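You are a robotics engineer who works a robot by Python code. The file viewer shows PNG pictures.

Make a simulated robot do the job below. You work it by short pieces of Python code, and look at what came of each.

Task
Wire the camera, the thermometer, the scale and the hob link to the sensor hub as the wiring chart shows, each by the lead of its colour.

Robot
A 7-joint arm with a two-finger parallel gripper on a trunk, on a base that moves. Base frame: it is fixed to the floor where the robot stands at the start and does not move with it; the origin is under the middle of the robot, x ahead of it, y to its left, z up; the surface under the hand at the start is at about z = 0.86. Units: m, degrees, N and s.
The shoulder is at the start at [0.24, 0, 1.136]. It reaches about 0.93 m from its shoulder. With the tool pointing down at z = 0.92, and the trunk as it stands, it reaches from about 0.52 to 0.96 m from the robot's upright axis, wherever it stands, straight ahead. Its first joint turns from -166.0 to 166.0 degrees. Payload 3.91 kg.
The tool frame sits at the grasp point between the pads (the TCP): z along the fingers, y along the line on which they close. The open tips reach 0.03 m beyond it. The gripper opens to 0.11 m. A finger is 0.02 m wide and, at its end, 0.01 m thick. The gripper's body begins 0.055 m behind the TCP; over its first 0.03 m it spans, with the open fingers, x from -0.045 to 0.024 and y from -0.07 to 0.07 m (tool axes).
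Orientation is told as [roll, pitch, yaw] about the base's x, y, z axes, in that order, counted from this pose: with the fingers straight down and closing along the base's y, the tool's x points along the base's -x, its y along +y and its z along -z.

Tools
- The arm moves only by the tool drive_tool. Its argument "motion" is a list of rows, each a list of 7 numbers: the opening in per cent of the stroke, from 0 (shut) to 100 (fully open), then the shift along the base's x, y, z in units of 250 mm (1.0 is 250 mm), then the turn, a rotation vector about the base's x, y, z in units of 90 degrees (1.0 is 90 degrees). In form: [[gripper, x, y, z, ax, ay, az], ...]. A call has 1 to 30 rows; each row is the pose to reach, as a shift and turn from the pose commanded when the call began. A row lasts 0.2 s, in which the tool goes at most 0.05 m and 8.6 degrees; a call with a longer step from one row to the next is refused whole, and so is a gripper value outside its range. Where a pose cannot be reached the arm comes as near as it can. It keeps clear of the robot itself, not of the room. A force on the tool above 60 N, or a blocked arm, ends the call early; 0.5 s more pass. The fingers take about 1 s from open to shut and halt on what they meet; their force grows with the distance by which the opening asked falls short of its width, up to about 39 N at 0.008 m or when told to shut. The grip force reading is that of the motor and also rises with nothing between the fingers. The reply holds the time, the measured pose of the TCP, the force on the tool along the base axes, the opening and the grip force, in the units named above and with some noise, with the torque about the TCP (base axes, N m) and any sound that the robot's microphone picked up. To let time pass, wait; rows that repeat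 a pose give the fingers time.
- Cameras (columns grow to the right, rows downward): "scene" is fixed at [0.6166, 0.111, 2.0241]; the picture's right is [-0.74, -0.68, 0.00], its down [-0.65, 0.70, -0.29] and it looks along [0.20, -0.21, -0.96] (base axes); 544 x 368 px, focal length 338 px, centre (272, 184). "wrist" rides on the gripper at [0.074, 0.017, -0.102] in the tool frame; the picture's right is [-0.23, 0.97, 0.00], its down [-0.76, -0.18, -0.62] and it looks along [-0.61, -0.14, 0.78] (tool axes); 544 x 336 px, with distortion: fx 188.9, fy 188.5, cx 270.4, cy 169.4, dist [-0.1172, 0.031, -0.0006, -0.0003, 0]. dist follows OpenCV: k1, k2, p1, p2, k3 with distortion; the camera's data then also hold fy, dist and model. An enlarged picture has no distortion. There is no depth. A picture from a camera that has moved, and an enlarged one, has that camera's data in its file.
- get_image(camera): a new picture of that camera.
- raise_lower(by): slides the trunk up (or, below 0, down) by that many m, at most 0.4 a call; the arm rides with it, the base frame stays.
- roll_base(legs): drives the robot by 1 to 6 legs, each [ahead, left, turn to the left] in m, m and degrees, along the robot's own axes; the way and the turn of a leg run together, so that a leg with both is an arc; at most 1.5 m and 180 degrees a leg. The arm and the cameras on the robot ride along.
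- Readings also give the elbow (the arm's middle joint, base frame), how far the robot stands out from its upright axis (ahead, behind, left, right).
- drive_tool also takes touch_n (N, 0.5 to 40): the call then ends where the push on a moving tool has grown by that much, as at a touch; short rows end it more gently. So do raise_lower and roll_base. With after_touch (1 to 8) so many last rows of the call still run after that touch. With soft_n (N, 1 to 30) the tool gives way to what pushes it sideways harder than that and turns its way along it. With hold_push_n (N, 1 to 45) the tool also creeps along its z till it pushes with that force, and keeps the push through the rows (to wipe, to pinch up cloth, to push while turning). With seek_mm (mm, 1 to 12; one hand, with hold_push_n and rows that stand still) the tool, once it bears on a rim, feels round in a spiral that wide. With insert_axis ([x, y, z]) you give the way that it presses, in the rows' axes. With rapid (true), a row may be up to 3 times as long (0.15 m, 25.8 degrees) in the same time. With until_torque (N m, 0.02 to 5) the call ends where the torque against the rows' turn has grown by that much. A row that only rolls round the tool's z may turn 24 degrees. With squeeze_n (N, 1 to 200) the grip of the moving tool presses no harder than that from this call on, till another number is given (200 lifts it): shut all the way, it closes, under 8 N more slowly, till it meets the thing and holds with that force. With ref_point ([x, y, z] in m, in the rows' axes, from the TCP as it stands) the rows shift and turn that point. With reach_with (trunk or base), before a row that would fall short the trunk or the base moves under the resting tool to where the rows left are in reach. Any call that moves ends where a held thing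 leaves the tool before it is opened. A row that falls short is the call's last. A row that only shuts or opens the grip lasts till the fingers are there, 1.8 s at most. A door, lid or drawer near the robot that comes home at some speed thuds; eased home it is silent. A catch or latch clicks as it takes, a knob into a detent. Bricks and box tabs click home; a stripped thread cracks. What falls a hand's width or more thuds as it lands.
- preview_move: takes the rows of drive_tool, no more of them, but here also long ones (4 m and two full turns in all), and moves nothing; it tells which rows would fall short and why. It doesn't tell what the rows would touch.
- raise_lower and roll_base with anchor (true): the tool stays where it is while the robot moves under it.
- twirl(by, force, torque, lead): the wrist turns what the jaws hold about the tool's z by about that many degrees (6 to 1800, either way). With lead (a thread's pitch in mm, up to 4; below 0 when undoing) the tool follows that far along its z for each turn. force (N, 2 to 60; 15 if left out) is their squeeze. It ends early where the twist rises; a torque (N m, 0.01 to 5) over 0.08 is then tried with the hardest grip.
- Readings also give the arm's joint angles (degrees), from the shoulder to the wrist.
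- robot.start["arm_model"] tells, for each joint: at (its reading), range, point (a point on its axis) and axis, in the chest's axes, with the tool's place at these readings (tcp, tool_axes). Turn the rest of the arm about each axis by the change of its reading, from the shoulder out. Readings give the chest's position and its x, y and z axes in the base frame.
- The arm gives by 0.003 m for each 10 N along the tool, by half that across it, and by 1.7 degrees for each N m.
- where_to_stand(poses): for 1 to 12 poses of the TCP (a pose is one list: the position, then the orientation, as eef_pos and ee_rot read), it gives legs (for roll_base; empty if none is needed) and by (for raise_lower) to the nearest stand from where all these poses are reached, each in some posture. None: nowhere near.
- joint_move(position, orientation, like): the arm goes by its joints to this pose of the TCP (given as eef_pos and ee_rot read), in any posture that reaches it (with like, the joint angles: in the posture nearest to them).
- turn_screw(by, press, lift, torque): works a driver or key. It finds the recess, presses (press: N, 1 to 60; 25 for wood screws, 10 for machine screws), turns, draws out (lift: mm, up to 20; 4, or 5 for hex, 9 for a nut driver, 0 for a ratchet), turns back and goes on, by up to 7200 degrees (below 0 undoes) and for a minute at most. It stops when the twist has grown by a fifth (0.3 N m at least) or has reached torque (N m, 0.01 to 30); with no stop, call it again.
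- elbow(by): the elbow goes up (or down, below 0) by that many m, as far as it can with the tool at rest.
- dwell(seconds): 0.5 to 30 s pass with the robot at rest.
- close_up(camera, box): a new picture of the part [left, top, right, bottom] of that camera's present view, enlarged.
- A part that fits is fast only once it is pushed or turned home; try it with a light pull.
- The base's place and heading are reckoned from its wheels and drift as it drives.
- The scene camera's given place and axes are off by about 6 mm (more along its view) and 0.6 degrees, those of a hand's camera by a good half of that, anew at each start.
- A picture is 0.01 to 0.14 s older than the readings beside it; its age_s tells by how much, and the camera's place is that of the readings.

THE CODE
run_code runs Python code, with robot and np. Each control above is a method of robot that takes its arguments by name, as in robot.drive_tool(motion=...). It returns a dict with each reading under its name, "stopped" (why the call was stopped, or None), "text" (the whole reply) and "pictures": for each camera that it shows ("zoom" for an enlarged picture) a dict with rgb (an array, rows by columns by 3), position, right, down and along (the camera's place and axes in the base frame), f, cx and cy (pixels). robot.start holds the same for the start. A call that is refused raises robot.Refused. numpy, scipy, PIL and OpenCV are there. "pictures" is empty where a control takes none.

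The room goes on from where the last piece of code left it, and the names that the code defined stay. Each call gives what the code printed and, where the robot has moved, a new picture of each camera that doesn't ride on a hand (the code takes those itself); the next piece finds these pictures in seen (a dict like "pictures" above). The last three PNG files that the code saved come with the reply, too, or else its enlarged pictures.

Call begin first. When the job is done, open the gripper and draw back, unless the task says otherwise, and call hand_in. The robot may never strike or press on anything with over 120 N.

Request:
begin()

```text
The code runs in /workdir/runs/start0.
time: 0.0
eef_pos: [0.5453, -0.2838, 1.108]
ee_rot: [0.1, 0.0, 0.0]
force: [-0.8, -1.2, 0.1]
moment: [0.02, 0.01, -0.02]
width: 0.1099
gripper_force: 0.0
joint angles: [-20.2, 116.1, 78.5, 113.7, 61.6, 89.2, 84.0]
elbow: [0.5519, 0.0797, 1.302]
trunk travel left (down, up): [-0.651, 0.031]
robot x, y, heading: [-0.0013, 0.0006, -0.1]
stands out: [0.63, 0.34, 0.34, 0.353]
chest position: [0.1395, -0.0006, 1.1365]
chest axes: [[1.0, 0.0, 0.0], [0.0, 1.0, 0.0], [0.0, 0.0, 1.0]]
at 0 s; pictures: scene
```

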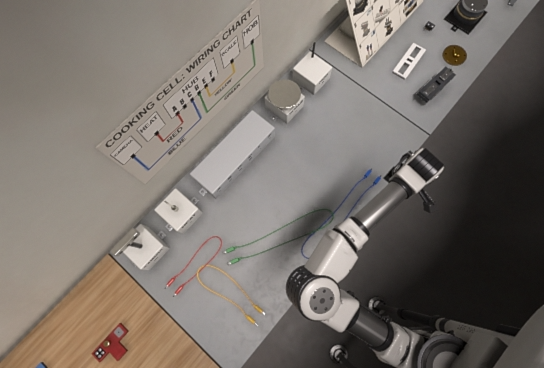

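```python
print(robot.start.keys())
for k,v in robot.start.items():
    if k!='pictures': print(k, v)
r=robot.close_up(camera='scene', box=[90,0,280,190])
r=robot.close_up(camera='scene', box=[100,130,290,300])
r=robot.get_image(camera='wrist')
print(r['text'])
from PIL import Image
Image.fromarray(r['pictures']['wrist']['rgb']).save('w.png')
print({k:v for k,v in r['pictures']['wrist'].items() if k!='rgb'})
```

```text
dict_keys(['stopped', 'text', 'time', 'eef_pos', 'ee_rot', 'force', 'moment', 'width', 'gripper_force', 'joint angles', 'elbow', 'trunk travel left (down, up)', 'robot x, y, heading', 'stands out', 'chest position', 'chest axes', 'pictures', 'arm_model'])
stopped None
text time: 0.0
eef_pos: [0.5453, -0.2838, 1.108]
ee_rot: [0.1, 0.0, 0.0]
force: [-0.8, -1.2, 0.1]
moment: [0.02, 0.01, -0.02]
width: 0.1099
gripper_force: 0.0
joint angles: [-20.2, 116.1, 78.5, 113.7, 61.6, 89.2, 84.0]
elbow: [0.5519, 0.0797, 1.302]
trunk travel left (down, up): [-0.651, 0.031]
robot x, y, heading: [-0.0013, 0.0006, -0.1]
stands out: [0.63, 0.34, 0.34, 0.353]
chest position: [0.1395, -0.0006, 1.1365]
chest axes: [[1.0, 0.0, 0.0], [0.0, 1.0, 0.0], [0.0, 0.0, 1.0]]
time 0.0
eef_pos [0.5453, -0.2838, 1.108]
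ee_rot [0.1, 0.0, 0.0]
force [-0.8, -1.2, 0.1]
moment [0.02, 0.01, -0.02]
width 0.1099
gripper_force 0.0
joint angles [-20.2, 116.1, 78.5, 113.7, 61.6, 89.2, 84.0]
elbow [0.5519, 0.0797, 1.302]
trunk travel left (down, up) [-0.651, 0.031]
robot x, y, heading [-0.0013, 0.0006, -0.1]
stands out [0.63, 0.34, 0.34, 0.353]
chest position [0.1395, -0.0006, 1.1365]
chest axes [[1.0, 0.0, 0.0], [0.0, 1.0, 0.0], [0.0, 0.0, 1.0]]
arm_model {'at': [-20.24, 116.13, 78.5, 113.73, 61.63, 89.23, 84.02], 'range': [[-164.0, 164.0], [-66.0, 124.0], [-147.0, 147.0], [2.0, 147.0], [-164.0, 164.0], [-115.0, 115.0], [-172.0, 172.0]], 'point': [[0.1, 0.0, 0.1], [0.1, 0.0, 0.0], [0.191, 0.0335, 0.0476], [0.4123, 0.0783, 0.1648], [0.4312, -0.0397, 0.1801], [0.4057, -0.2832, 0.1768], [0.4057, -0.2832, 0.1068]], 'axis': [[0.0, 0.0, -1.0], [0.3459, -0.9383, 0.0], [0.8424, 0.3106, 0.4404], [0.4739, -0.0378, -0.8798], [-0.1041, -0.9945, -0.0134], [0.9946, -0.1041, 0.0], [0.0, -0.0001, -1.0]], 'slides': [False, False, False, False, False, False, False], 'tcp': [0.4057, -0.2832, -0.0282], 'tool_axes': [[-1.0, -0.0001, 0.0], [-0.0001, 1.0, -0.0001], [0.0, -0.0001, -1.0]]}
taken
{'position': array([ 0.4715, -0.2665,  1.2113]), 'right': array([ 2.271e-01,  9.739e-01, -3.000e-04]), 'down': array([ 0.761 , -0.1773,  0.624 ]), 'along': array([ 0.6076, -0.142 , -0.7815]), 'f': 188.9, 'cx': 270.4, 'cy': 169.4, 'fy': 188.5, 'dist': array([-0.1172,  0.031 , -0.0006, -0.0003,  0.    ]), 'model': 'radial', 'age_s': 0.087}
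at 0 s; pictures: w.png
```

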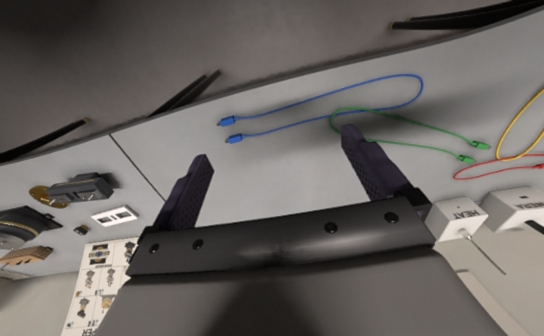

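```python
import cv2
def save(name, rgb): Image.fromarray(rgb).save(name)
def zoom(cam, box, name=None):
    r=robot.close_up(camera=cam, box=box)
    p=r['pictures']['zoom']
    if name: save(name,p['rgb'])
    return p
p=zoom('scene',[90,0,280,190],'a.png'); print(p['rgb'].shape, {k:v for k,v in p.items() if k!='rgb'})
p=zoom('scene',[110,150,250,290],'b.png')
p=zoom('scene',[190,40,350,200],'c.png')
```

```text
(368, 544, 3) {'position': array([0.6166, 0.111 , 2.0241]), 'right': array([-0.7357, -0.6774,  0.    ]), 'down': array([-0.6484,  0.7042, -0.2893]), 'along': array([ 0.196 , -0.2128, -0.9572]), 'f': 654.4, 'cx': 440.5, 'cy': 356.4, 'age_s': 0.068}
at 0 s; pictures: a.png, b.png, c.png
```

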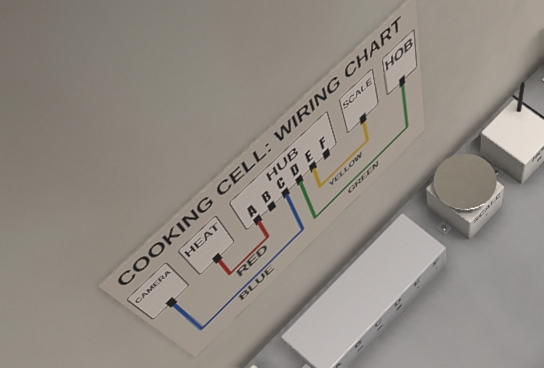

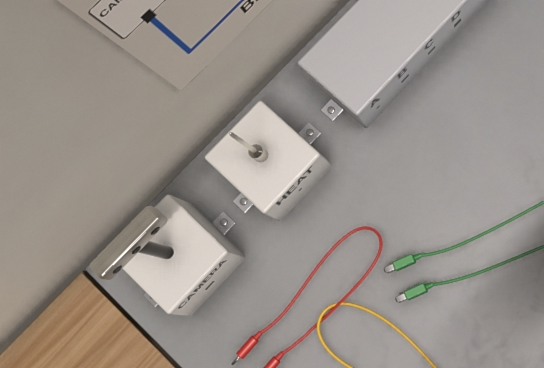

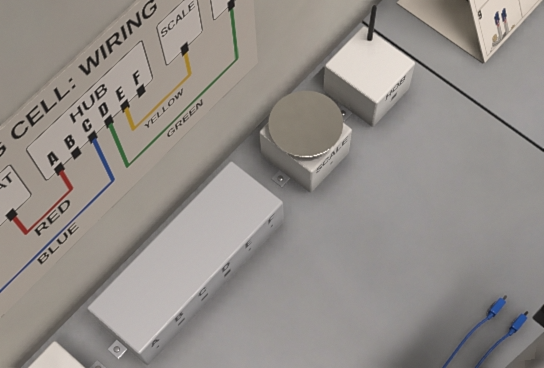

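```python
p=zoom('scene',[150,60,240,125],'a.png')
p=zoom('scene',[155,225,285,335],'b.png')
p=zoom('scene',[290,150,400,260],'c.png')
```

```text
at 0 s; pictures: a.png, b.png, c.png
```

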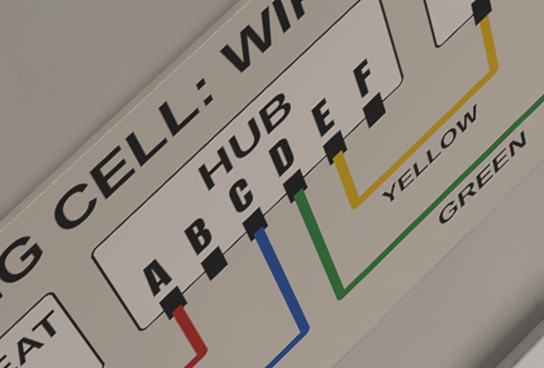

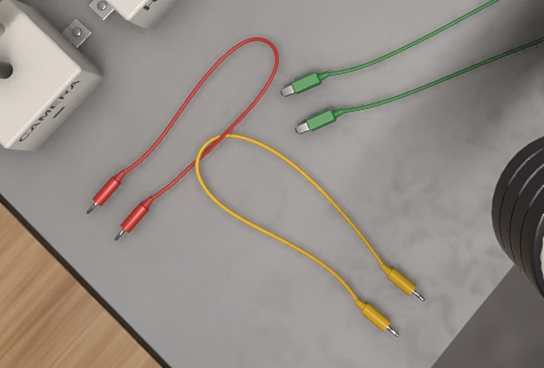

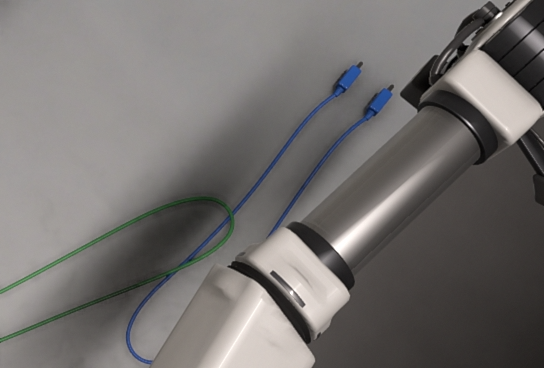

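```python
from scipy.spatial.transform import Rotation as Rot
np.set_printoptions(precision=4, suppress=True, linewidth=160)
def ray(p,u,v):
    if 'dist' in p and p.get('dist') is not None and np.any(p['dist']):
        K=np.array([[p['f'],0,p['cx']],[0,p.get('fy',p['f']),p['cy']],[0,0,1]])
        xy=cv2.undistortPointsIter(np.array([[[u,v]]],float),K,np.array(p['dist'],float),None,None,(3,100,1e-10))[0,0]
    else:
        xy=((u-p['cx'])/p['f'],(v-p['cy'])/p.get('fy',p['f']))
    d=np.array(p['along'])+xy[0]*np.array(p['right'])+xy[1]*np.array(p['down'])
    return np.array(p['position']),d/np.linalg.norm(d)
def bp(p,u,v,z=0.86,ax=2):
    o,d=ray(p,u,v); return o+d*(z-o[ax])/d[ax]
def proj(p,X):
    X=np.array(X)-p['position']; c=np.array([X@p['right'],X@p['down'],X@p['along']]); x,y=c[0]/c[2],c[1]/c[2]
    if 'dist' in p and p.get('dist') is not None and np.any(p['dist']):
        k1,k2,p1,p2,k3=p['dist']; r2=x*x+y*y; s=1+k1*r2+k2*r2*r2+k3*r2**3
        x,y=x*s+2*p1*x*y+p2*(r2+2*x*x), y*s+p1*(r2+2*y*y)+2*p2*x*y
    return np.array([p['cx']+p['f']*x,p['cy']+p.get('fy',p['f'])*y])
S0=robot.start['pictures']['scene']
for n,(u,v) in dict(red1=(170,281),red2=(178,290),yel1=(258,309),yel2=(251,319),gr1=(230,249),gr2=(234,261),bl1=(367,173),bl2=(376,180),hubL=(214,196),hubR=(274,140),cam=(152,268),heat=(186,229),scale=(294,119),hob=(322,90),edge1=(430,134),edge2=(243,367),edgeL=(110,254),edgeR=(330,60)).items():
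    print(n,bp(S0,u,v,0.862))
```

```text
red1 [0.8757 0.3277 0.862 ]
red2 [0.8353 0.3291 0.862 ]
yel1 [0.6019 0.1938 0.862 ]
yel2 [0.5978 0.231  0.862 ]
gr1 [0.8033 0.1189 0.862 ]
gr2 [0.7653 0.1382 0.862 ]
bl1 [ 0.6291 -0.4116  0.862 ]
bl2 [ 0.5888 -0.4125  0.862 ]
hubL [0.9761 0.0251 0.862 ]
hubR [ 0.9655 -0.2789  0.862 ]
cam [0.951  0.3402 0.862 ]
heat [0.9631 0.1734 0.862 ]
scale [ 0.9683 -0.3948  0.862 ]
hob [ 0.9712 -0.5637  0.862 ]
edge1 [ 0.5503 -0.6946  0.862 ]
edge2 [0.5205 0.3477 0.862 ]
edgeL [1.0901 0.4058 0.862 ]
edgeR [ 1.0368 -0.6914  0.862 ]
at 0 s; pictures: none, as the robot has not moved
```

```python
R0=np.diag([-1.,1,-1])
def Rm(rpy): return Rot.from_euler('xyz',rpy,degrees=True).as_matrix()@R0
def rpy_of(R): return Rot.from_matrix(R@R0.T).as_euler('xyz',degrees=True)
class St: pass
st=St(); st.r=robot.start; st.grip=100.; st.pos=np.array(robot.start['eef_pos']); st.R=Rm(robot.start['ee_rot'])
def upd(r,sync=False):
    st.r=r
    if sync or r.get('stopped'):
        st.pos=np.array(r['eef_pos']); st.R=Rm(r['ee_rot'])
def brief(r):
    print('t',r['time'],'pos',r['eef_pos'],'rot',r['ee_rot'],'F',r['force'],'M',r['moment'],'w',r['width'],'gf',r['gripper_force'],'stop',r['stopped'])
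def rows_to(pos,R,grip,step=0.04,astep=7.5,p0=None,Rs=None):
    p0=st.pos if p0 is None else p0; Rs=st.R if Rs is None else Rs
    d=np.array(pos)-p0; rv=Rot.from_matrix(R@Rs.T).as_rotvec()
    n=int(max(1,np.ceil(np.linalg.norm(d)/step),np.ceil(np.degrees(np.linalg.norm(rv))/astep)))
    out=[]
    for i in range(1,n+1):
        P=p0+d*i/n; Ri=Rot.from_rotvec(rv*i/n).as_matrix()@Rs
        out.append((grip,P,Ri))
    return out
def enc(rows):
    return [[float(g)]+[float(x) for x in (P-st.pos)/0.25]+[float(x) for x in np.degrees(Rot.from_matrix(R@st.R.T).as_rotvec())/90] for g,P,R in rows]
def run_rows(rows,quiet=False,**kw):
    for i in range(0,len(rows),30):
        ch=rows[i:i+30]
        r=robot.drive_tool(motion=enc(ch),**kw)
        st.grip=ch[-1][0]; st.pos=np.array(ch[-1][1]); st.R=ch[-1][2]
        upd(r)
        if r['stopped']: break
    err=np.linalg.norm(np.array(r['eef_pos'])-st.pos)
    if not quiet or r['stopped'] or err>0.004: brief(r)
    if err>0.004: print('  !! off by',err, r['text'][:400])
    return r
def move(pos=None,rpy=None,grip=None,step=0.04,astep=7.5,hold=0,R=None,quiet=False,**kw):
    pos=st.pos if pos is None else np.array(pos,float)
    if R is None: R=st.R if rpy is None else Rm(rpy)
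    grip=st.grip if grip is None else grip
    rows=rows_to(pos,R,grip,step,astep); rows+= [rows[-1]]*hold
    return run_rows(rows,quiet=quiet,**kw)
def preview(pos,rpy=None,R=None):
    if R is None: R=st.R if rpy is None else Rm(rpy)
    rows=rows_to(np.array(pos,float),R,st.grip)
    if len(rows)>30: rows=rows_to(np.array(pos,float),R,st.grip,0.1,15)
    r=robot.preview_move(motion=enc(rows)); print(r['text']); return r
def wrist(name=None):
    r=robot.get_image(camera='wrist'); p=r['pictures']['wrist']
    if name: save(name,p['rgb'])
    return p
r=move([0.60,-0.41,0.98],[0,0,0]); print(r['text']); print(r['pictures'].keys())
W=wrist('w.png')
```

```text
t 1.5 pos [0.5998, -0.4085, 0.9787] rot [0.2, 0.1, 0.0] F [0.4, -0.6, -0.6] M [-0.05, 0.01, 0.01] w 0.1099 gf 0.1 stop None
time: 1.5
eef_pos: [0.5998, -0.4085, 0.9787]
ee_rot: [0.2, 0.1, 0.0]
force: [0.4, -0.6, -0.6]
moment: [-0.05, 0.01, 0.01]
width: 0.1099
gripper_force: 0.1
joint angles: [2.1, 100.3, 92.7, 92.7, 79.7, 87.1, 85.7]
elbow: [0.5938, -0.0488, 1.198]
joints allow a turn about the tool's z of: [80.0, -260.0]
trunk travel left (down, up): [-0.651, 0.031]
robot x, y, heading: [-0.0013, 0.0006, -0.1]
stands out: [0.672, 0.34, 0.34, 0.479]
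chest position: [0.1397, 0.0006, 1.1351]
chest axes: [[1.0, 0.0, 0.0], [0.0, 1.0, -0.0001], [0.0, 0.0001, 1.0]]
dict_keys([])
at 2 s; pictures: scene, w.png
```

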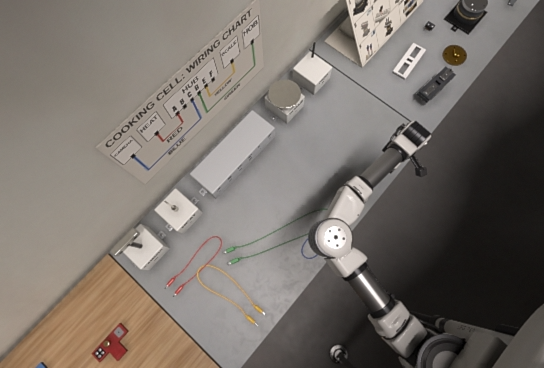

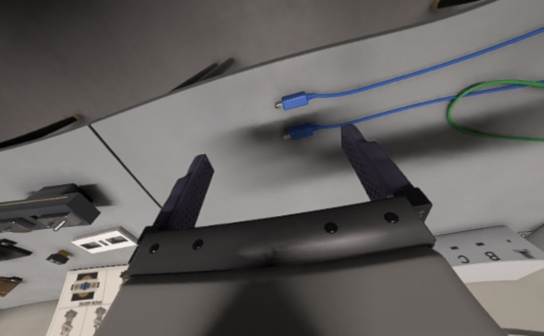

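```python
def flip(p):
    q=dict(p); h,w=p['rgb'].shape[:2]
    q['rgb']=np.ascontiguousarray(p['rgb'][::-1,::-1]); q['right']=-np.array(p['right']); q['down']=-np.array(p['down'])
    q['cx']=w-1-p['cx']; q['cy']=h-1-p['cy']; return q
def wcam():
    return wrist()
def wz(X=None,half=45,name=None,uv=None,W=None):
    if uv is None:
        W=W or wrist(); uv=proj(W,X)
    u,v=uv; hh=half*336/544
    u=min(max(u,half),544-half); v=min(max(v,hh),336-hh)
    p=zoom('wrist',[float(u-half),float(v-hh),float(u+half),float(v+hh)])
    q=flip(p); q['tcp']=np.array(st.r['eef_pos']); q['rot']=np.array(st.r['ee_rot'])
    if name: save(name,q['rgb'])
    return q
z1=wz(uv=(297,116),name='a.png'); print({k:v for k,v in z1.items() if k!='rgb'})
```

```text
{'position': array([ 0.524 , -0.3927,  1.0834]), 'right': array([-0.2268, -0.9739, -0.0014]), 'down': array([-0.7627,  0.1785, -0.6216]), 'along': array([ 0.6057, -0.14  , -0.7833]), 'f': 1069.9, 'cx': 428.6, 'cy': -146.2, 'age_s': 0.079, 'tcp': array([ 0.5998, -0.4085,  0.9787]), 'rot': array([0.2, 0.1, 0. ])}
at 2 s; pictures: a.png
```

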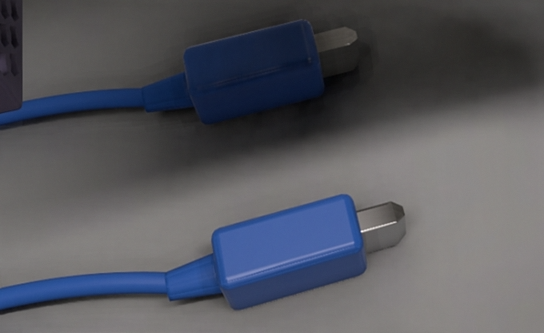

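```python
move([0.60,-0.30,1.03],[0,0,0])
r=robot.roll_base(legs=[[0.11,-0.10,0]]); upd(r,True); print(r['text'])
for P,o in [([0.92,0.34,0.91],[0,0,0]),([0.93,-0.56,0.91],[0,0,0]),([0.92,0.34,0.90],[0,-25,0]),([0.93,-0.56,0.90],[0,-25,0]),([0.6,-0.41,0.892],[0,0,-90]),([0.6,0.2,0.892],[0,0,180])]:
    print(P,o); preview(P,o)
```

```text
t 2.8 pos [0.6005, -0.2985, 1.0303] rot [-0.2, -0.2, 0.1] F [0.1, 0.0, 0.3] M [0.02, -0.02, -0.01] w 0.1099 gf 0.1 stop None
time: 4.5
eef_pos: [0.7103, -0.3996, 1.0294]
ee_rot: [0.0, 0.0, -0.1]
force: [0.0, -0.2, -1.0]
moment: [-0.01, -0.01, 0.0]
width: 0.1099
gripper_force: 0.0
joint angles: [-16.0, 104.4, 85.4, 108.2, 74.9, 89.7, 87.3]
elbow: [0.6934, -0.0396, 1.227]
trunk travel left (down, up): [-0.65, 0.032]
robot x, y, heading: [0.108, -0.0964, -0.1]
stands out: [0.669, 0.34, 0.34, 0.369]
chest position: [0.2501, -0.0998, 1.1349]
chest axes: [[1.0, -0.002, -0.0004], [0.002, 1.0, 0.0004], [0.0004, -0.0004, 1.0]]
[0.92, 0.34, 0.91] [0, 0, 0]
would fall short: row 17, 18, 19, 20 (row 17: joint 7 at its end (1 is at the shoulder); short by 0.025 m and 0.0 degrees; another posture of the arm reaches the last pose; with reach_with the robot looks for a place from which the rows are in reach)
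[0.93, -0.56, 0.91] [0, 0, 0]
would fall short: row 8 (row 8: the arm is stretched; short by 0.019 m and 0.0 degrees; no clear posture reaches the last pose from here; it does with the base 0.1 m ahead and 0.0 to the left; it does with the tool turned by [0.0, -30.0, 0.0] degrees about the base axes; with reach_with the robot looks for a place from which the rows are in reach)
[0.92, 0.34, 0.9] [0, -25, 0]
would fall short: row 18, 19, 20 (row 18: joint 7 at its end (1 is at the shoulder); short by 0.029 m and 1.0 degrees; another posture of the arm reaches the last pose; with reach_with the robot looks for a place from which the rows are in reach)
[0.93, -0.56, 0.9] [0, -25, 0]
every row is in reach
[0.6, -0.41, 0.892] [0, 0, -90]
every row is in reach
[0.6, 0.2, 0.892] [0, 0, 180]
would fall short: row 10, 11, 12, 13, 14, 15, 16, 17, 18, 19, 20, 21, 22, 23, 24 (row 10: joint 6, 7 at its end (1 is at the shoulder); short by 0.007 m and 2.0 degrees; another posture of the arm reaches the last pose; with reach_with the robot looks for a place from which the rows are in reach)
at 4 s; pictures: scene
```

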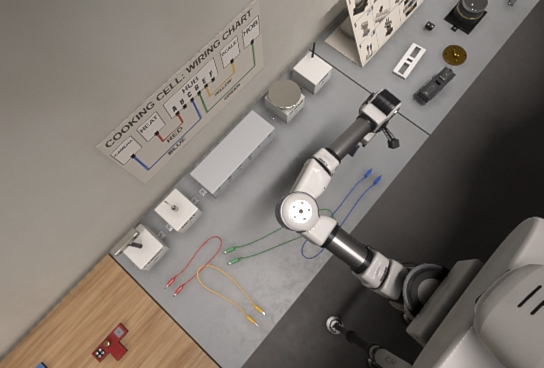

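```python
def wup(name=None):
    W=wrist()
    if name: save(name,np.ascontiguousarray(W['rgb'][::-1,::-1]))
    return W
move([0.87,-0.50,0.94],[0,-25,0])
W=wup('w.png')
```

```text
t 6.1 pos [0.8697, -0.4994, 0.941] rot [0.1, -24.9, 0.2] F [0.5, 0.3, -0.4] M [0.04, 0.02, -0.02] w 0.1099 gf 0.0 stop None
at 6 s; pictures: scene, w.png
```

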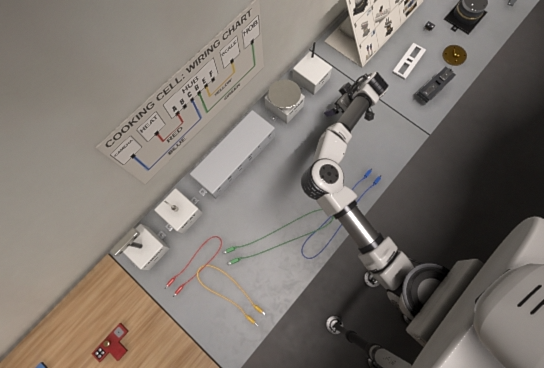

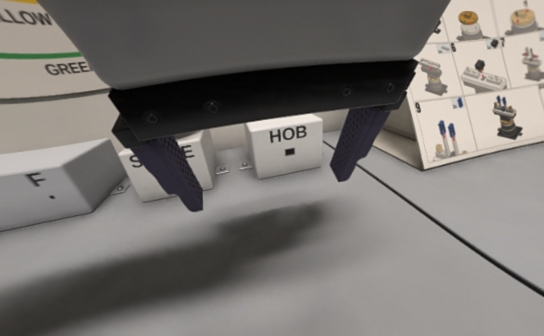

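```python
V={}
V['hob1']=wz(uv=(543-289,335-151),name='a.png')
move([0.91,-0.55,0.915],[0,-25,0])
W=wup('w.png')
V['hob2']=wz(X=[0.975,-0.555,0.89],name='b.png')
```

```text
t 7.0 pos [0.9094, -0.5482, 0.9142] rot [0.2, -24.9, 0.2] F [-0.3, 0.6, 0.2] M [-0.02, 0.0, -0.02] w 0.1099 gf 0.1 stop None
at 7 s; pictures: scene, a.png, w.png, b.png
```

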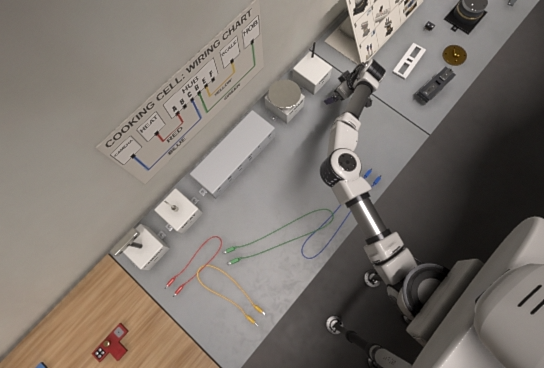

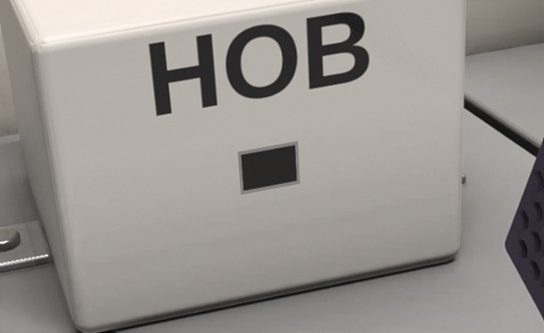

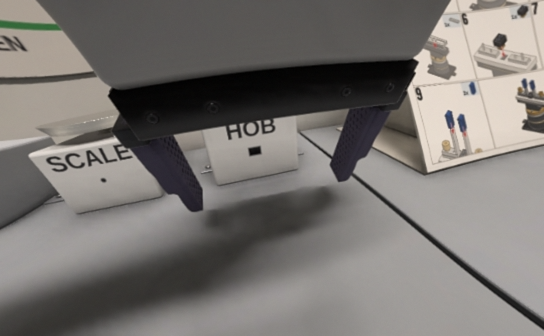

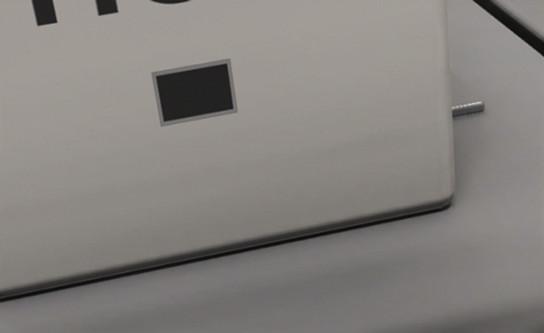

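```python
for i in range(5):
    r=robot.get_image(camera='wrist'); p=r['pictures']['wrist']; print(p['position'],p['along'],p['right'], {k:v for k,v in r.items() if k not in('pictures',)})
for i in range(4):
    r=robot.dwell(seconds=0.5); brief(r); print(r['joint angles'], r['robot x, y, heading'], r['chest position'])
    p=wrist(); print(p['position'],p['along'],p['right'])
```

```text
[ 0.7985 -0.533   0.9766] [ 0.8799 -0.1372 -0.4547] [0.2027 0.9743 0.0982] {'stopped': None, 'text': 'taken', 'taken': ''}
[ 0.7985 -0.533   0.9766] [ 0.8799 -0.1372 -0.4547] [0.2027 0.9743 0.0982] {'stopped': None, 'text': 'taken', 'taken': ''}
[ 0.7985 -0.533   0.9766] [ 0.8799 -0.1372 -0.4547] [0.2027 0.9743 0.0982] {'stopped': None, 'text': 'taken', 'taken': ''}
[ 0.7985 -0.533   0.9766] [ 0.8799 -0.1372 -0.4547] [0.2027 0.9743 0.0982] {'stopped': None, 'text': 'taken', 'taken': ''}
[ 0.7985 -0.533   0.9766] [ 0.8799 -0.1372 -0.4547] [0.2027 0.9743 0.0982] {'stopped': None, 'text': 'taken', 'taken': ''}
t 7.5 pos [0.9092, -0.5482, 0.9143] rot [0.1, -25.0, 0.2] F [-0.3, 0.0, -0.1] M [0.0, 0.0, 0.02] w 0.1099 gf 0.0 stop None
[13.4, 95.1, 104.6, 62.1, 103.6, 74.0, 100.1] [0.1084, -0.0967, -0.1] [0.2501, -0.0997, 1.135]
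[ 0.7987 -0.5321  0.9761] [ 0.881  -0.1407 -0.4518] [0.2051 0.974  0.0966]
t 8.0 pos [0.9092, -0.5483, 0.9143] rot [0.1, -25.0, 0.2] F [-0.3, -0.5, -0.3] M [0.02, 0.0, 0.01] w 0.1099 gf 0.1 stop None
[13.4, 95.1, 104.6, 62.1, 103.6, 74.0, 100.1] [0.1084, -0.0967, -0.1] [0.2502, -0.0998, 1.135]
[ 0.7987 -0.5322  0.9761] [ 0.8809 -0.1407 -0.4518] [0.2051 0.974  0.0966]
t 8.5 pos [0.9092, -0.5482, 0.9143] rot [0.1, -25.0, 0.2] F [0.3, 0.0, -0.2] M [0.02, 0.0, -0.01] w 0.1099 gf 0.1 stop None
[13.4, 95.1, 104.6, 62.1, 103.6, 74.0, 100.1] [0.1084, -0.0967, -0.1] [0.2502, -0.0998, 1.135]
[ 0.7987 -0.5322  0.976 ] [ 0.8809 -0.1406 -0.4519] [0.205  0.974  0.0966]
t 9.0 pos [0.9092, -0.5482, 0.9143] rot [0.1, -25.0, 0.2] F [-0.1, -0.1, 0.3] M [-0.03, 0.02, 0.02] w 0.1099 gf 0.1 stop None
[13.4, 95.1, 104.6, 62.1, 103.6, 74.0, 100.1] [0.1084, -0.0967, -0.1] [0.2502, -0.0998, 1.135]
[ 0.7987 -0.5322  0.976 ] [ 0.8809 -0.1406 -0.4519] [0.205  0.974  0.0966]
at 9 s; pictures: scene
```

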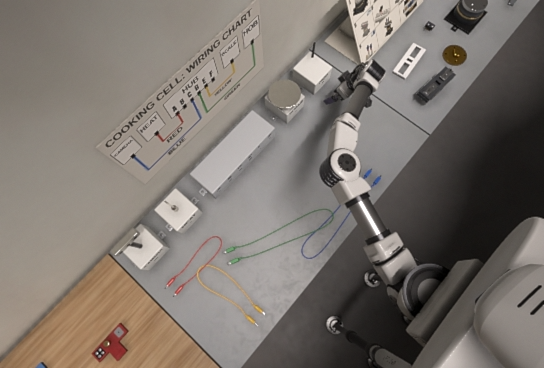

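```python
from scipy import ndimage as ndi
def blob(q,uv=None,thr=0.45,minA=30,maxA=20000):
    g=q['rgb'].astype(float).mean(2); h,w=g.shape
    uv=(w/2,h/2) if uv is None else uv
    u0,v0=int(np.clip(uv[0],0,w-1)),int(np.clip(uv[1],0,h-1))
    bg=np.percentile(g[max(0,v0-70):v0+70,max(0,u0-70):u0+70],70)
    lab,n=ndi.label(ndi.gaussian_filter(g,0.8)<bg*thr); best=None
    for i in range(1,n+1):
        m=lab==i; A=m.sum()
        if A<minA or A>maxA: continue
        vv,uu=np.nonzero(m)
        if uu.min()==0 or vv.min()==0 or uu.max()==w-1 or vv.max()==h-1: continue
        c=np.array([uu.mean(),vv.mean()]); d=np.linalg.norm(c-uv)
        if best is None or d<best[0]: best=(d,c,A,m)
    return best
def tri(obs):
    A=np.zeros((3,3)); b=np.zeros(3); rs=[]
    for q,uv in obs:
        o,d=ray(q,*uv); M=np.eye(3)-np.outer(d,d); A+=M; b+=M@o; rs.append((o,d))
    X=np.linalg.solve(A,b)
    return X,[round(1000*np.linalg.norm(np.cross(X-o,d)),2) for o,d in rs]
o=[(V['hob1'],blob(V['hob1'])[1]),(V['hob2'],blob(V['hob2'],(195,92))[1])]
print(o[0][1],o[1][1],tri(o))
def settle(t=0.5):
    r=robot.dwell(seconds=t); upd(r); return r
r=settle(); W=wrist(); Rt=Rm(r['ee_rot'])
print(Rt.T@(W['position']-np.array(r['eef_pos'])), Rt.T@W['right'],Rt.T@W['down'],Rt.T@W['along'])
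hob=tri(o)[0]
print(bp(W,543-103,335-180,hob[0],0))
```

```text
[268.5839 167.3494] [194.5172  92.0141] (array([ 0.9843, -0.544 ,  0.9026]), [np.float64(0.02), np.float64(0.02)])
[ 0.074   0.0166 -0.1026] [-0.2297  0.9733  0.0022] [-0.7608 -0.1782 -0.624 ] [-0.6069 -0.145   0.7814]
[ 0.9843 -0.385   0.8996]
at 10 s; pictures: scene
```

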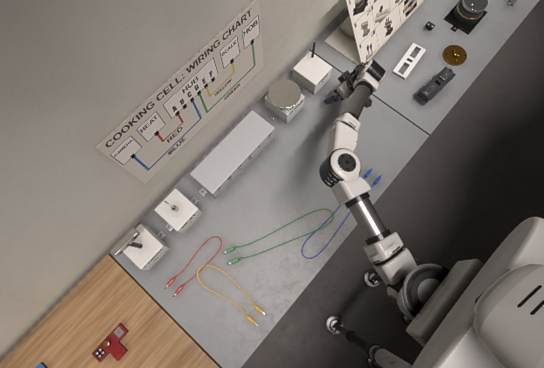

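```python
move([0.87,-0.50,0.94],[0,-25,0],quiet=True)
move([0.87,-0.13,0.93],[0,-25,0]); r=settle(); print(r['joint angles'])
W=wup('w.png')
a=wz(uv=(330,185),half=70,name='a.png'); b=wz(uv=(220,185),half=70,name='b.png')
```

```text
t 12.9 pos [0.8689, -0.1293, 0.9307] rot [0.0, -25.0, 0.2] F [1.1, -0.5, 1.2] M [0.02, 0.04, 0.01] w 0.1099 gf 0.1 stop None
[-52.5, 105.6, 102.9, 117.2, 106.6, 61.7, 108.0]
at 13 s; pictures: scene, w.png, a.png, b.png
```

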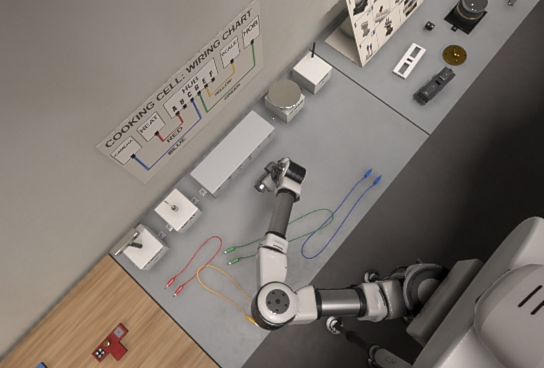

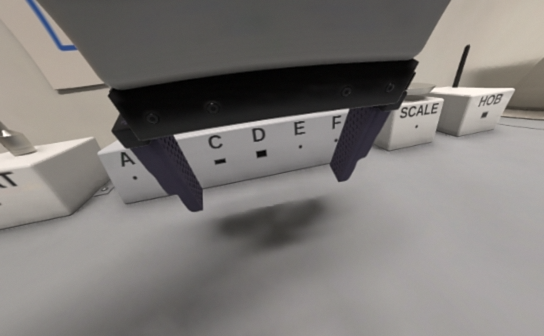

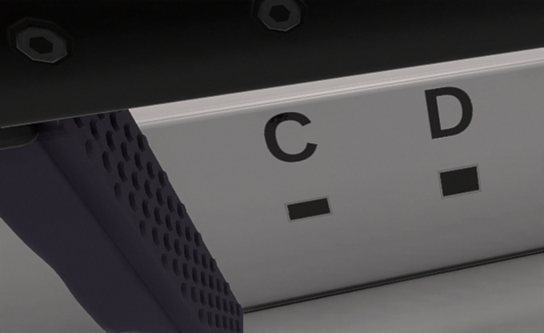

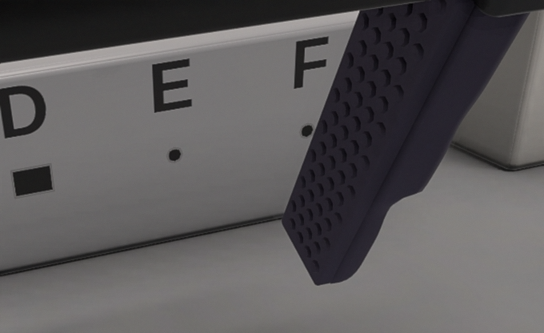

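```python
sock={}
for n,(u,v) in dict(A=(135,177),C=(220,161),D=(261,153),E=(301,146)).items():
    sock[n]=bp(W,543-u,335-v,0.984,0); print(n,sock[n])
OBS=[]
def visible(W,X):
    uv=proj(W,X); u,v=543-uv[0],335-uv[1]
    if not(30<u<514 and 20<v<316): return False
    # gripper mask in upright picture
    poly=np.array([[30,0],[455,0],[425,100],[385,140],[355,186],[326,186],[326,160],[342,117],[180,142],[208,190],[208,216],[185,216],[105,140],[100,90]],np.float32)
    return cv2.pointPolygonTest(poly,(float(u),float(v)),True)<-4
def observe(names,tag=''):
    r=settle(); W=wrist(); out=[]
    for n in names:
        if not visible(W,sock[n]): continue
        q=wz(X=sock[n],W=W); uv=proj(q,sock[n]); b=blob(q,uv)
        if b is None or b[0]>45: print(n,'none'); continue
        o=dict(n=n,q={k:v for k,v in q.items() if k!='rgb'},uv=b[1],W={k:v for k,v in W.items() if k!='rgb'},A=b[2],img=q['rgb'])
        OBS.append(o); out.append((n,np.round(b[1]-uv,1),int(b[2])))
    print(tag,out)
observe('ACDE')
for P,o in [([0.92,-0.11,0.92],[0,-25,0]),([0.90,-0.10,0.93],[0,-25,30]),([0.90,-0.14,0.93],[0,-25,-30]),([0.915,-0.12,0.94],[0,5,0]),([0.90,-0.12,0.94],[25,-15,0]),([0.90,-0.12,0.94],[-25,-15,0]),([0.91,-0.12,0.94],[0,-45,0])]:
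    move(P,o,quiet=True); observe('ACDE',str(o))
print(st.r['elbow'])
```

```text
A [0.984  0.0258 0.8955]
C [ 0.984  -0.083   0.8964]
D [ 0.984  -0.1362  0.8975]
E [ 0.984  -0.1907  0.8978]
 [('A', array([-5.2,  0.3]), 304), ('C', array([-4.1, -2.2]), 1521), ('D', array([-2.4, -0.6]), 2259), ('E', array([-8.6, -0.5]), 250)]
[0, -25, 0] [('A', array([-9. ,  4.5]), 478), ('C', array([-0.6, -0.4]), 2351), ('D', array([2.8, 0.4]), 3307)]
[0, -25, 30] [('A', array([-29.7,  -0.9]), 209), ('C', array([-31.6,  -3.4]), 1685), ('E', array([-42. ,  -3.6]), 443)]
[0, -25, -30] [('D', array([26.4, -9.8]), 2961), ('E', array([15. , -7.5]), 249)]
[0, 5, 0] [('A', array([13.5, 31.7]), 279), ('C', array([ 3.3, 26.8]), 1398), ('D', array([-1.2, 25.3]), 2048), ('E', array([-13.5,  21.6]), 217)]
[25, -15, 0] [('C', array([-1.,  8.]), 1421), ('D', array([1. , 7.9]), 2563)]
[-25, -15, 0] [('A', array([-5.2, 16.4]), 856), ('C', array([-1.5,  9.1]), 2100), ('D', array([-1.1,  9.2]), 2412), ('E', array([-7. ,  5.3]), 219)]
[0, -45, 0] [('A', array([-17.8, -17.7]), 473), ('C', array([ -8.8, -21.5]), 2223), ('D', array([ -4.3, -19.4]), 3244)]
[0.5819, 0.1817, 1.169]
at 29 s; pictures: scene, 102_zoom.png, 103_zoom.png, 104_zoom.png
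```

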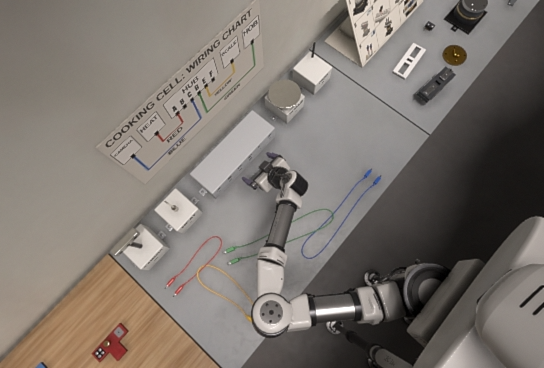

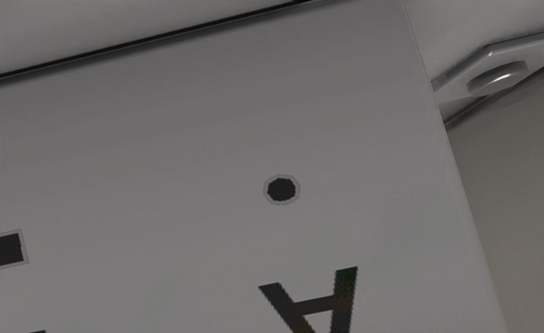

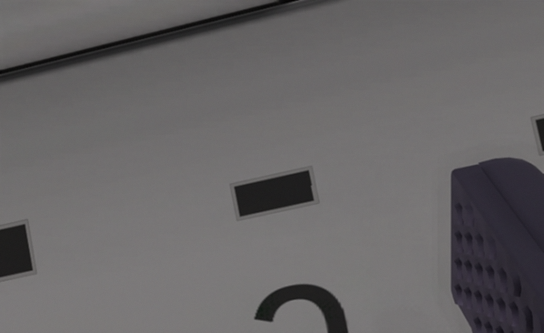

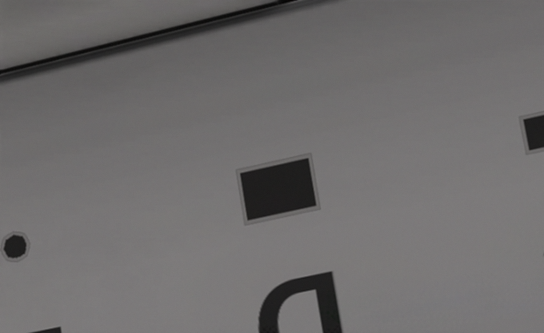

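```python
from scipy.optimize import least_squares
def corr(q,c):
    B=np.array([q['right'],q['down'],q['along']]).T
    U,_,Vt=np.linalg.svd(B); B=U@Vt
    s=q.get('sgn',None)
    flipd = (q.get('tcp') is not None)
    F=np.diag([-1.,-1,1]) if flipd else np.eye(3)
    B0=B@F
    B1=B0@Rot.from_rotvec(c[:3]).as_matrix()
    o=dict(q); o['position']=np.array(q['position'])+B0@c[3:6]
    B1=B1@F; o['right'],o['down'],o['along']=B1.T
    return o
def fit(OBS,names,prior=True):
    def res(x):
        c=x[:6]; P=dict(zip(names,x[6:].reshape(-1,3))); out=[]
        for o in OBS:
            if o['n'] in P: out+=list(proj(corr(o['q'],c),P[o['n']])-o['uv'])
        if prior: out+=list(c[:3]/np.radians(0.35))+list(c[3:]/0.0035)
        return np.array(out)
    x0=np.r_[np.zeros(6),np.concatenate([sock[n] for n in names])]
    s=least_squares(res,x0,loss='soft_l1',f_scale=1.5,x_scale=0.001)
    return s
s=fit(OBS,'ACDE'); print(np.degrees(s.x[:3]),s.x[3:6]*1000); print(s.x[6:].reshape(-1,3))
for o,e in zip(OBS,s.fun[:-6].reshape(-1,2)): print(o['n'],o['q']['rot'],np.round(e,1))
C=np.linalg.inv(s.jac.T@s.jac); print(np.sqrt(np.diag(C))*1000)
```

```text
[0.4311 0.3283 0.2813] [-3.7594 -6.5638 -5.0475]
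[[ 0.9686  0.0229  0.8945]
 [ 0.9692 -0.0834  0.895 ]
 [ 0.9701 -0.1355  0.8951]
 [ 0.9705 -0.1869  0.8956]]
A [  0.1 -25.    0.3] [-1.2 -0.1]
C [  0.1 -25.    0.3] [-0.1 -1.1]
D [  0.1 -25.    0.3] [ 0.1 -1.7]
E [  0.1 -25.    0.3] [-1.  -3.3]
A [  0.1 -25.    0.3] [-1.9 -0.5]
C [  0.1 -25.    0.3] [-2.6 -0.6]
D [  0.1 -25.    0.3] [-2.2 -0.9]
A [ -0.2 -25.1  29.8] [-1.1  0.3]
C [ -0.2 -25.1  29.8] [-0.7  1.6]
E [ -0.2 -25.1  29.8] [1.2 1. ]
D [ -0.2 -24.8 -29.9] [3.4 2.9]
E [ -0.2 -24.8 -29.9] [2.5 1.6]
A [-0.2  5.1  0.1] [ 0.8 -3.5]
C [-0.2  5.1  0.1] [-0.  -0.5]
D [-0.2  5.1  0.1] [-0.7 -0.5]
E [-0.2  5.1  0.1] [-2.   0.1]
C [ 25.1 -14.8   0. ] [-0.9 -0.1]
D [ 25.1 -14.8   0. ] [-1.4  0.4]
A [-25.  -15.1  -0.3] [3.4 0. ]
C [-25.  -15.1  -0.3] [ 2.4 -0.1]
D [-25.  -15.1  -0.3] [ 1.  -1.1]
E [-25.  -15.1  -0.3] [-0.  -2.3]
A [  0.  -44.9  -0.2] [-0.5  6.1]
C [  0.  -44.9  -0.2] [1.9 4.6]
D [  0.  -44.9  -0.2] [3.7 4. ]
[2.141  3.36   1.6332 0.7765 0.5562 0.63   0.8035 0.8028 0.6138 0.527  0.3448 0.3836 0.5792 0.3351 0.3797 0.6032 0.5096 0.4785]
at 29 s; pictures: none, as the robot has not moved
```

```python
cal=s.x[:6].copy()
move([0.88,-0.12,0.95],[0,-25,0],quiet=True); r=settle()
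def T2W(p): return np.array(st.r['eef_pos'])+Rm(st.r['ee_rot'])@np.array(p)
def W2T(X): return Rm(st.r['ee_rot']).T@(np.array(X)-np.array(st.r['eef_pos']))
def mark(q,pts,name,cols=None,scale=2):
    im=cv2.resize(q['rgb'],None,fx=scale,fy=scale,interpolation=cv2.INTER_CUBIC).copy()
    for i,uv in enumerate(pts):
        c=(255,0,0) if cols is None else cols[i]
        cv2.drawMarker(im,tuple(int(round((x+0.5)*scale-0.5)) for x in uv),c,cv2.MARKER_CROSS,14,1)
    save(name,im)
def bright(q,g=0.6):
    o=dict(q); o['rgb']=(255*(q['rgb']/255.)**g).astype(np.uint8); return o
F={}
for sgn,nm in [(1,'a.png'),(-1,'b.png')]:
    q=wz(X=T2W([0,sgn*0.055,0.015])); F[sgn]=q
    P=[T2W([x,sgn*0.055,0.03]) for x in(-0.01,0,0.01)]
    mark(bright(q),[proj(q,X) for X in P]+[proj(corr(q,cal),X) for X in P],nm,[(255,0,0)]*3+[(0,255,0)]*3)
move(grip=0,hold=3); r=settle()
q=wz(X=T2W([0,0,0.015])); F[0]=q
P=[T2W([x,0,0.03]) for x in(-0.01,0,0.01)]+[T2W([0.01,0,z]) for z in(0,0.01,0.02)]
mark(bright(q),[proj(q,X) for X in P]+[proj(corr(q,cal),X) for X in P],'c.png',[(255,0,0)]*6+[(0,255,0)]*6)
```

```text
t 32.4 pos [0.8785, -0.1194, 0.9505] rot [-0.2, -25.1, 0.0] F [0.4, 0.5, 0.1] M [0.05, 0.01, -0.02] w 0.0 gf 28.5 stop None
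at 33 s; pictures: scene, a.png, b.png, c.png
```

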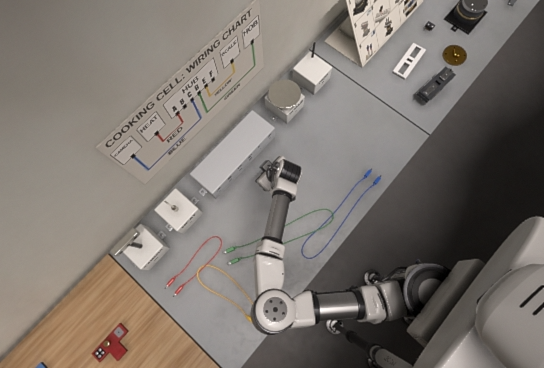

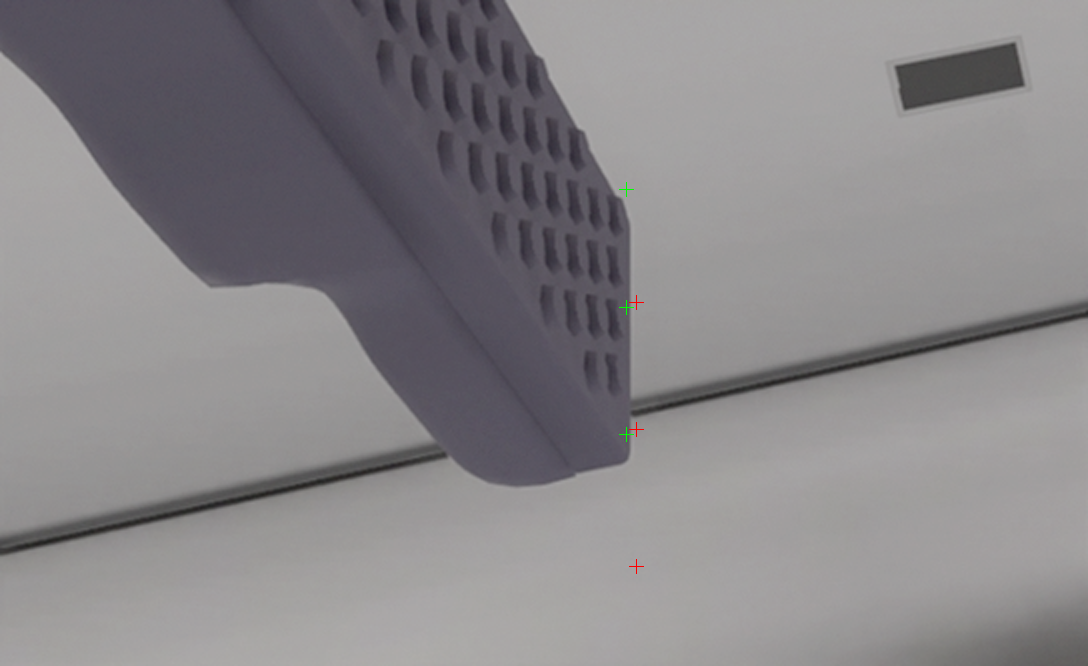

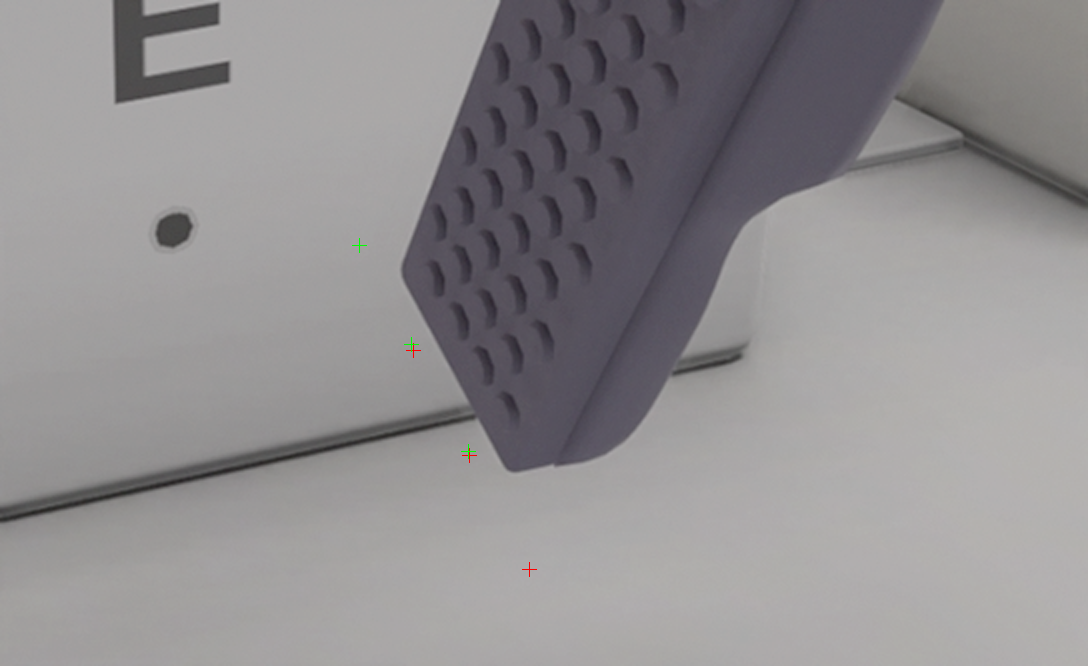

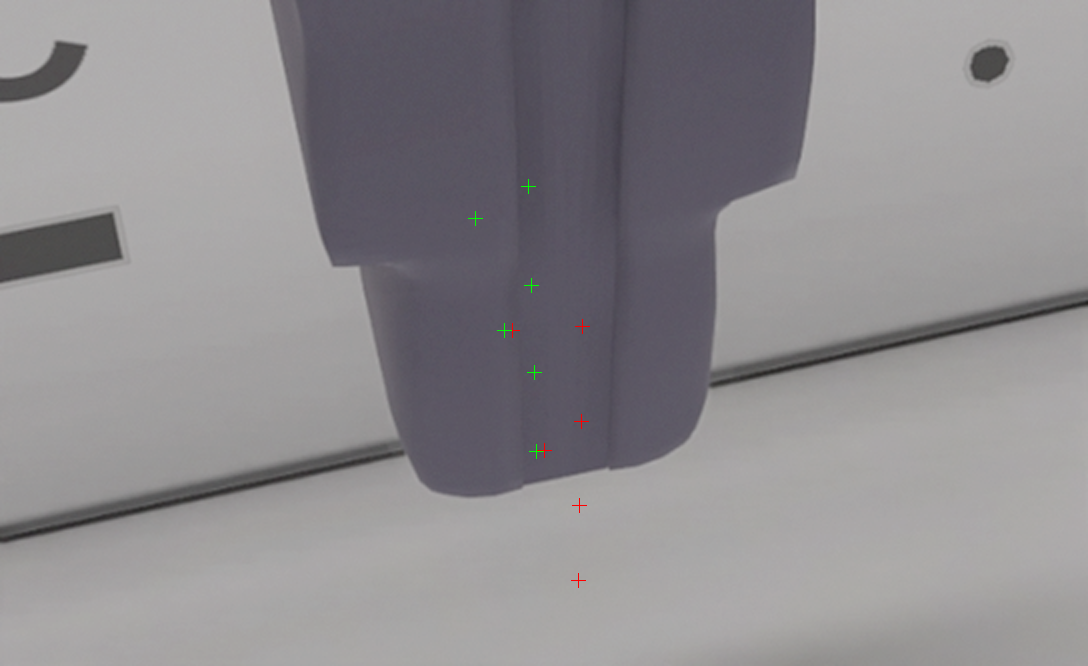

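```python
FO=[(F[1],(-1,1),(628,203)),(F[1],(1,1),(630,460)),(F[-1],(-1,-1),(400,267)),(F[-1],(1,-1),(511,473)),(F[0],(1,0),(566,477))]
def corr2(q,c):
    o=corr(q,c[:6])
    if len(c)>6: o['f']=q['f']*(1+c[6])
    return o
def fit2(OBS,names,useF=True,ff=False):
    def res(x):
        c=x[:7]; fg=x[7:11]; P=dict(zip(names,x[11:].reshape(-1,3))); out=[]
        for o in OBS:
            if o['n'] in P: out+=list((proj(corr2(o['q'],c),P[o['n']])-o['uv'])/1.5)
        for q,(sx,sy),uv in FO:
            X=q['tcp']+Rm(q['rot'])@np.array([fg[0]+sx*(0.01+fg[1]),sy*0.05495+fg[3],0.03+fg[2]])
            out+=list((proj(corr2(q,c),X)-((np.array(uv)+0.5)/2-0.5))/1.5*useF)
        out+=list(c[:3]/np.radians(0.35))+list(c[3:6]/0.0035)+[c[6]/(0.02 if ff else 1e-5)]+list(fg/np.array([0.001,0.001,0.001,0.0003]))
        return np.array(out)
    x0=np.r_[np.zeros(11),np.concatenate([sock[n] for n in names])]
    return least_squares(res,x0,loss='soft_l1',f_scale=1.5,x_scale=0.001)
for ff in (False,True):
    s=fit2(OBS,'ACDE',True,ff); print('cost',s.cost,np.degrees(s.x[:3]),s.x[3:6]*1000,s.x[6],s.x[7:11]*1000); print(s.x[11:].reshape(-1,3))
    print(np.round(s.fun[:-11].reshape(-1,2)*1.5,1).T)
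```

```text
cost 48.720582021409136 [0.4591 0.1842 0.0973] [-2.549  -6.3595 -4.4361] -3.321481255905936e-08 [ 3.0696 -0.0446 -2.1153 -0.4129]
[[ 0.9675  0.0222  0.8947]
 [ 0.9689 -0.0829  0.8953]
 [ 0.9701 -0.1348  0.8954]
 [ 0.9706 -0.1861  0.8958]]
[[-1.5 -0.7 -0.5 -1.5 -2.  -2.2 -1.7 -0.5  0.1  1.4  2.3  1.9  2.   0.3 -0.1 -1.3 -0.6 -1.2  3.3  2.3  1.2 -0.1 -1.7  1.3  3.1  1.3  0.  -1.3  0.  -1.3]
 [-0.8 -1.9 -2.5 -3.3  0.  -0.6 -1.1  0.5  1.6  1.7  2.9  1.9 -2.1 -0.3 -0.9  0.2  1.1  1.5 -0.8 -1.7 -2.9 -3.4  6.8  5.1  4.4  2.8  0.8 -3.  -0.3 -0.5]]
cost 45.54648863405374 [ 0.4426 -0.0372  0.0729] [-1.958  -6.1941 -1.8593] -0.0177981017490642 [ 2.9899 -0.0819 -2.361  -0.524 ]
[[ 0.9669  0.0216  0.8953]
 [ 0.9694 -0.0829  0.8952]
 [ 0.9707 -0.1351  0.8953]
 [ 0.9711 -0.1868  0.8958]]
[[-0.  -0.1 -0.3 -1.9 -2.5 -2.1 -2.   0.2 -0.5  1.5  2.5  2.1  2.3  0.4 -0.  -1.3 -1.2 -2.   1.1  2.7  1.5 -0.2 -1.7  1.5  2.9  1.2 -0.3 -1.8 -0.2 -0.5]
 [-1.6 -1.5 -1.8 -2.7 -0.3 -0.5 -0.8  0.7  2.   1.9  2.5  1.3 -0.6 -0.7 -1.2  0.2  0.9  1.5 -1.2 -1.6 -2.7 -3.3  5.6  4.8  4.   3.   1.1 -2.6 -0.5 -0.6]]
at 33 s; pictures: none, as the robot has not moved
```

```python
s=fit2(OBS,'ACDE',True,False); cal=s.x[:6].copy(); FG=s.x[7:11].copy()
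for n,X in zip('ACDE',s.x[11:].reshape(-1,3)): sock[n]=X.copy()
def cw():
    return corr(wrist(),cal)
def cz(X,half=45,name=None,W=None,g=None):
    W=W or cw(); q=corr(wz(uv=proj(W,X),half=half),cal)
    if name: save(name,(bright(q,g) if g else q)['rgb'])
    return q
move([0.85,-0.10,0.99],[0,0,0],grip=100,quiet=True)
move([0.78,0.12,0.96],[0,0,65]); r=settle(); print(r['joint angles'],r['elbow'])
W=corr(wup('w.png'),cal)
g1=cz([0.805,0.119,0.865],name='a.png',W=W); g2=cz([0.767,0.138,0.865],name='b.png',W=W)
```

```text
t 36.6 pos [0.7773, 0.1208, 0.9603] rot [-0.2, 0.2, 64.9] F [-0.5, 0.9, -0.4] M [0.01, 0.0, -0.02] w 0.1096 gf 0.1 stop None
[-80.4, 106.2, 98.2, 107.4, 76.6, 77.5, 90.6] [0.4447, 0.2378, 1.2377]
at 37 s; pictures: scene, w.png, a.png, b.png
```

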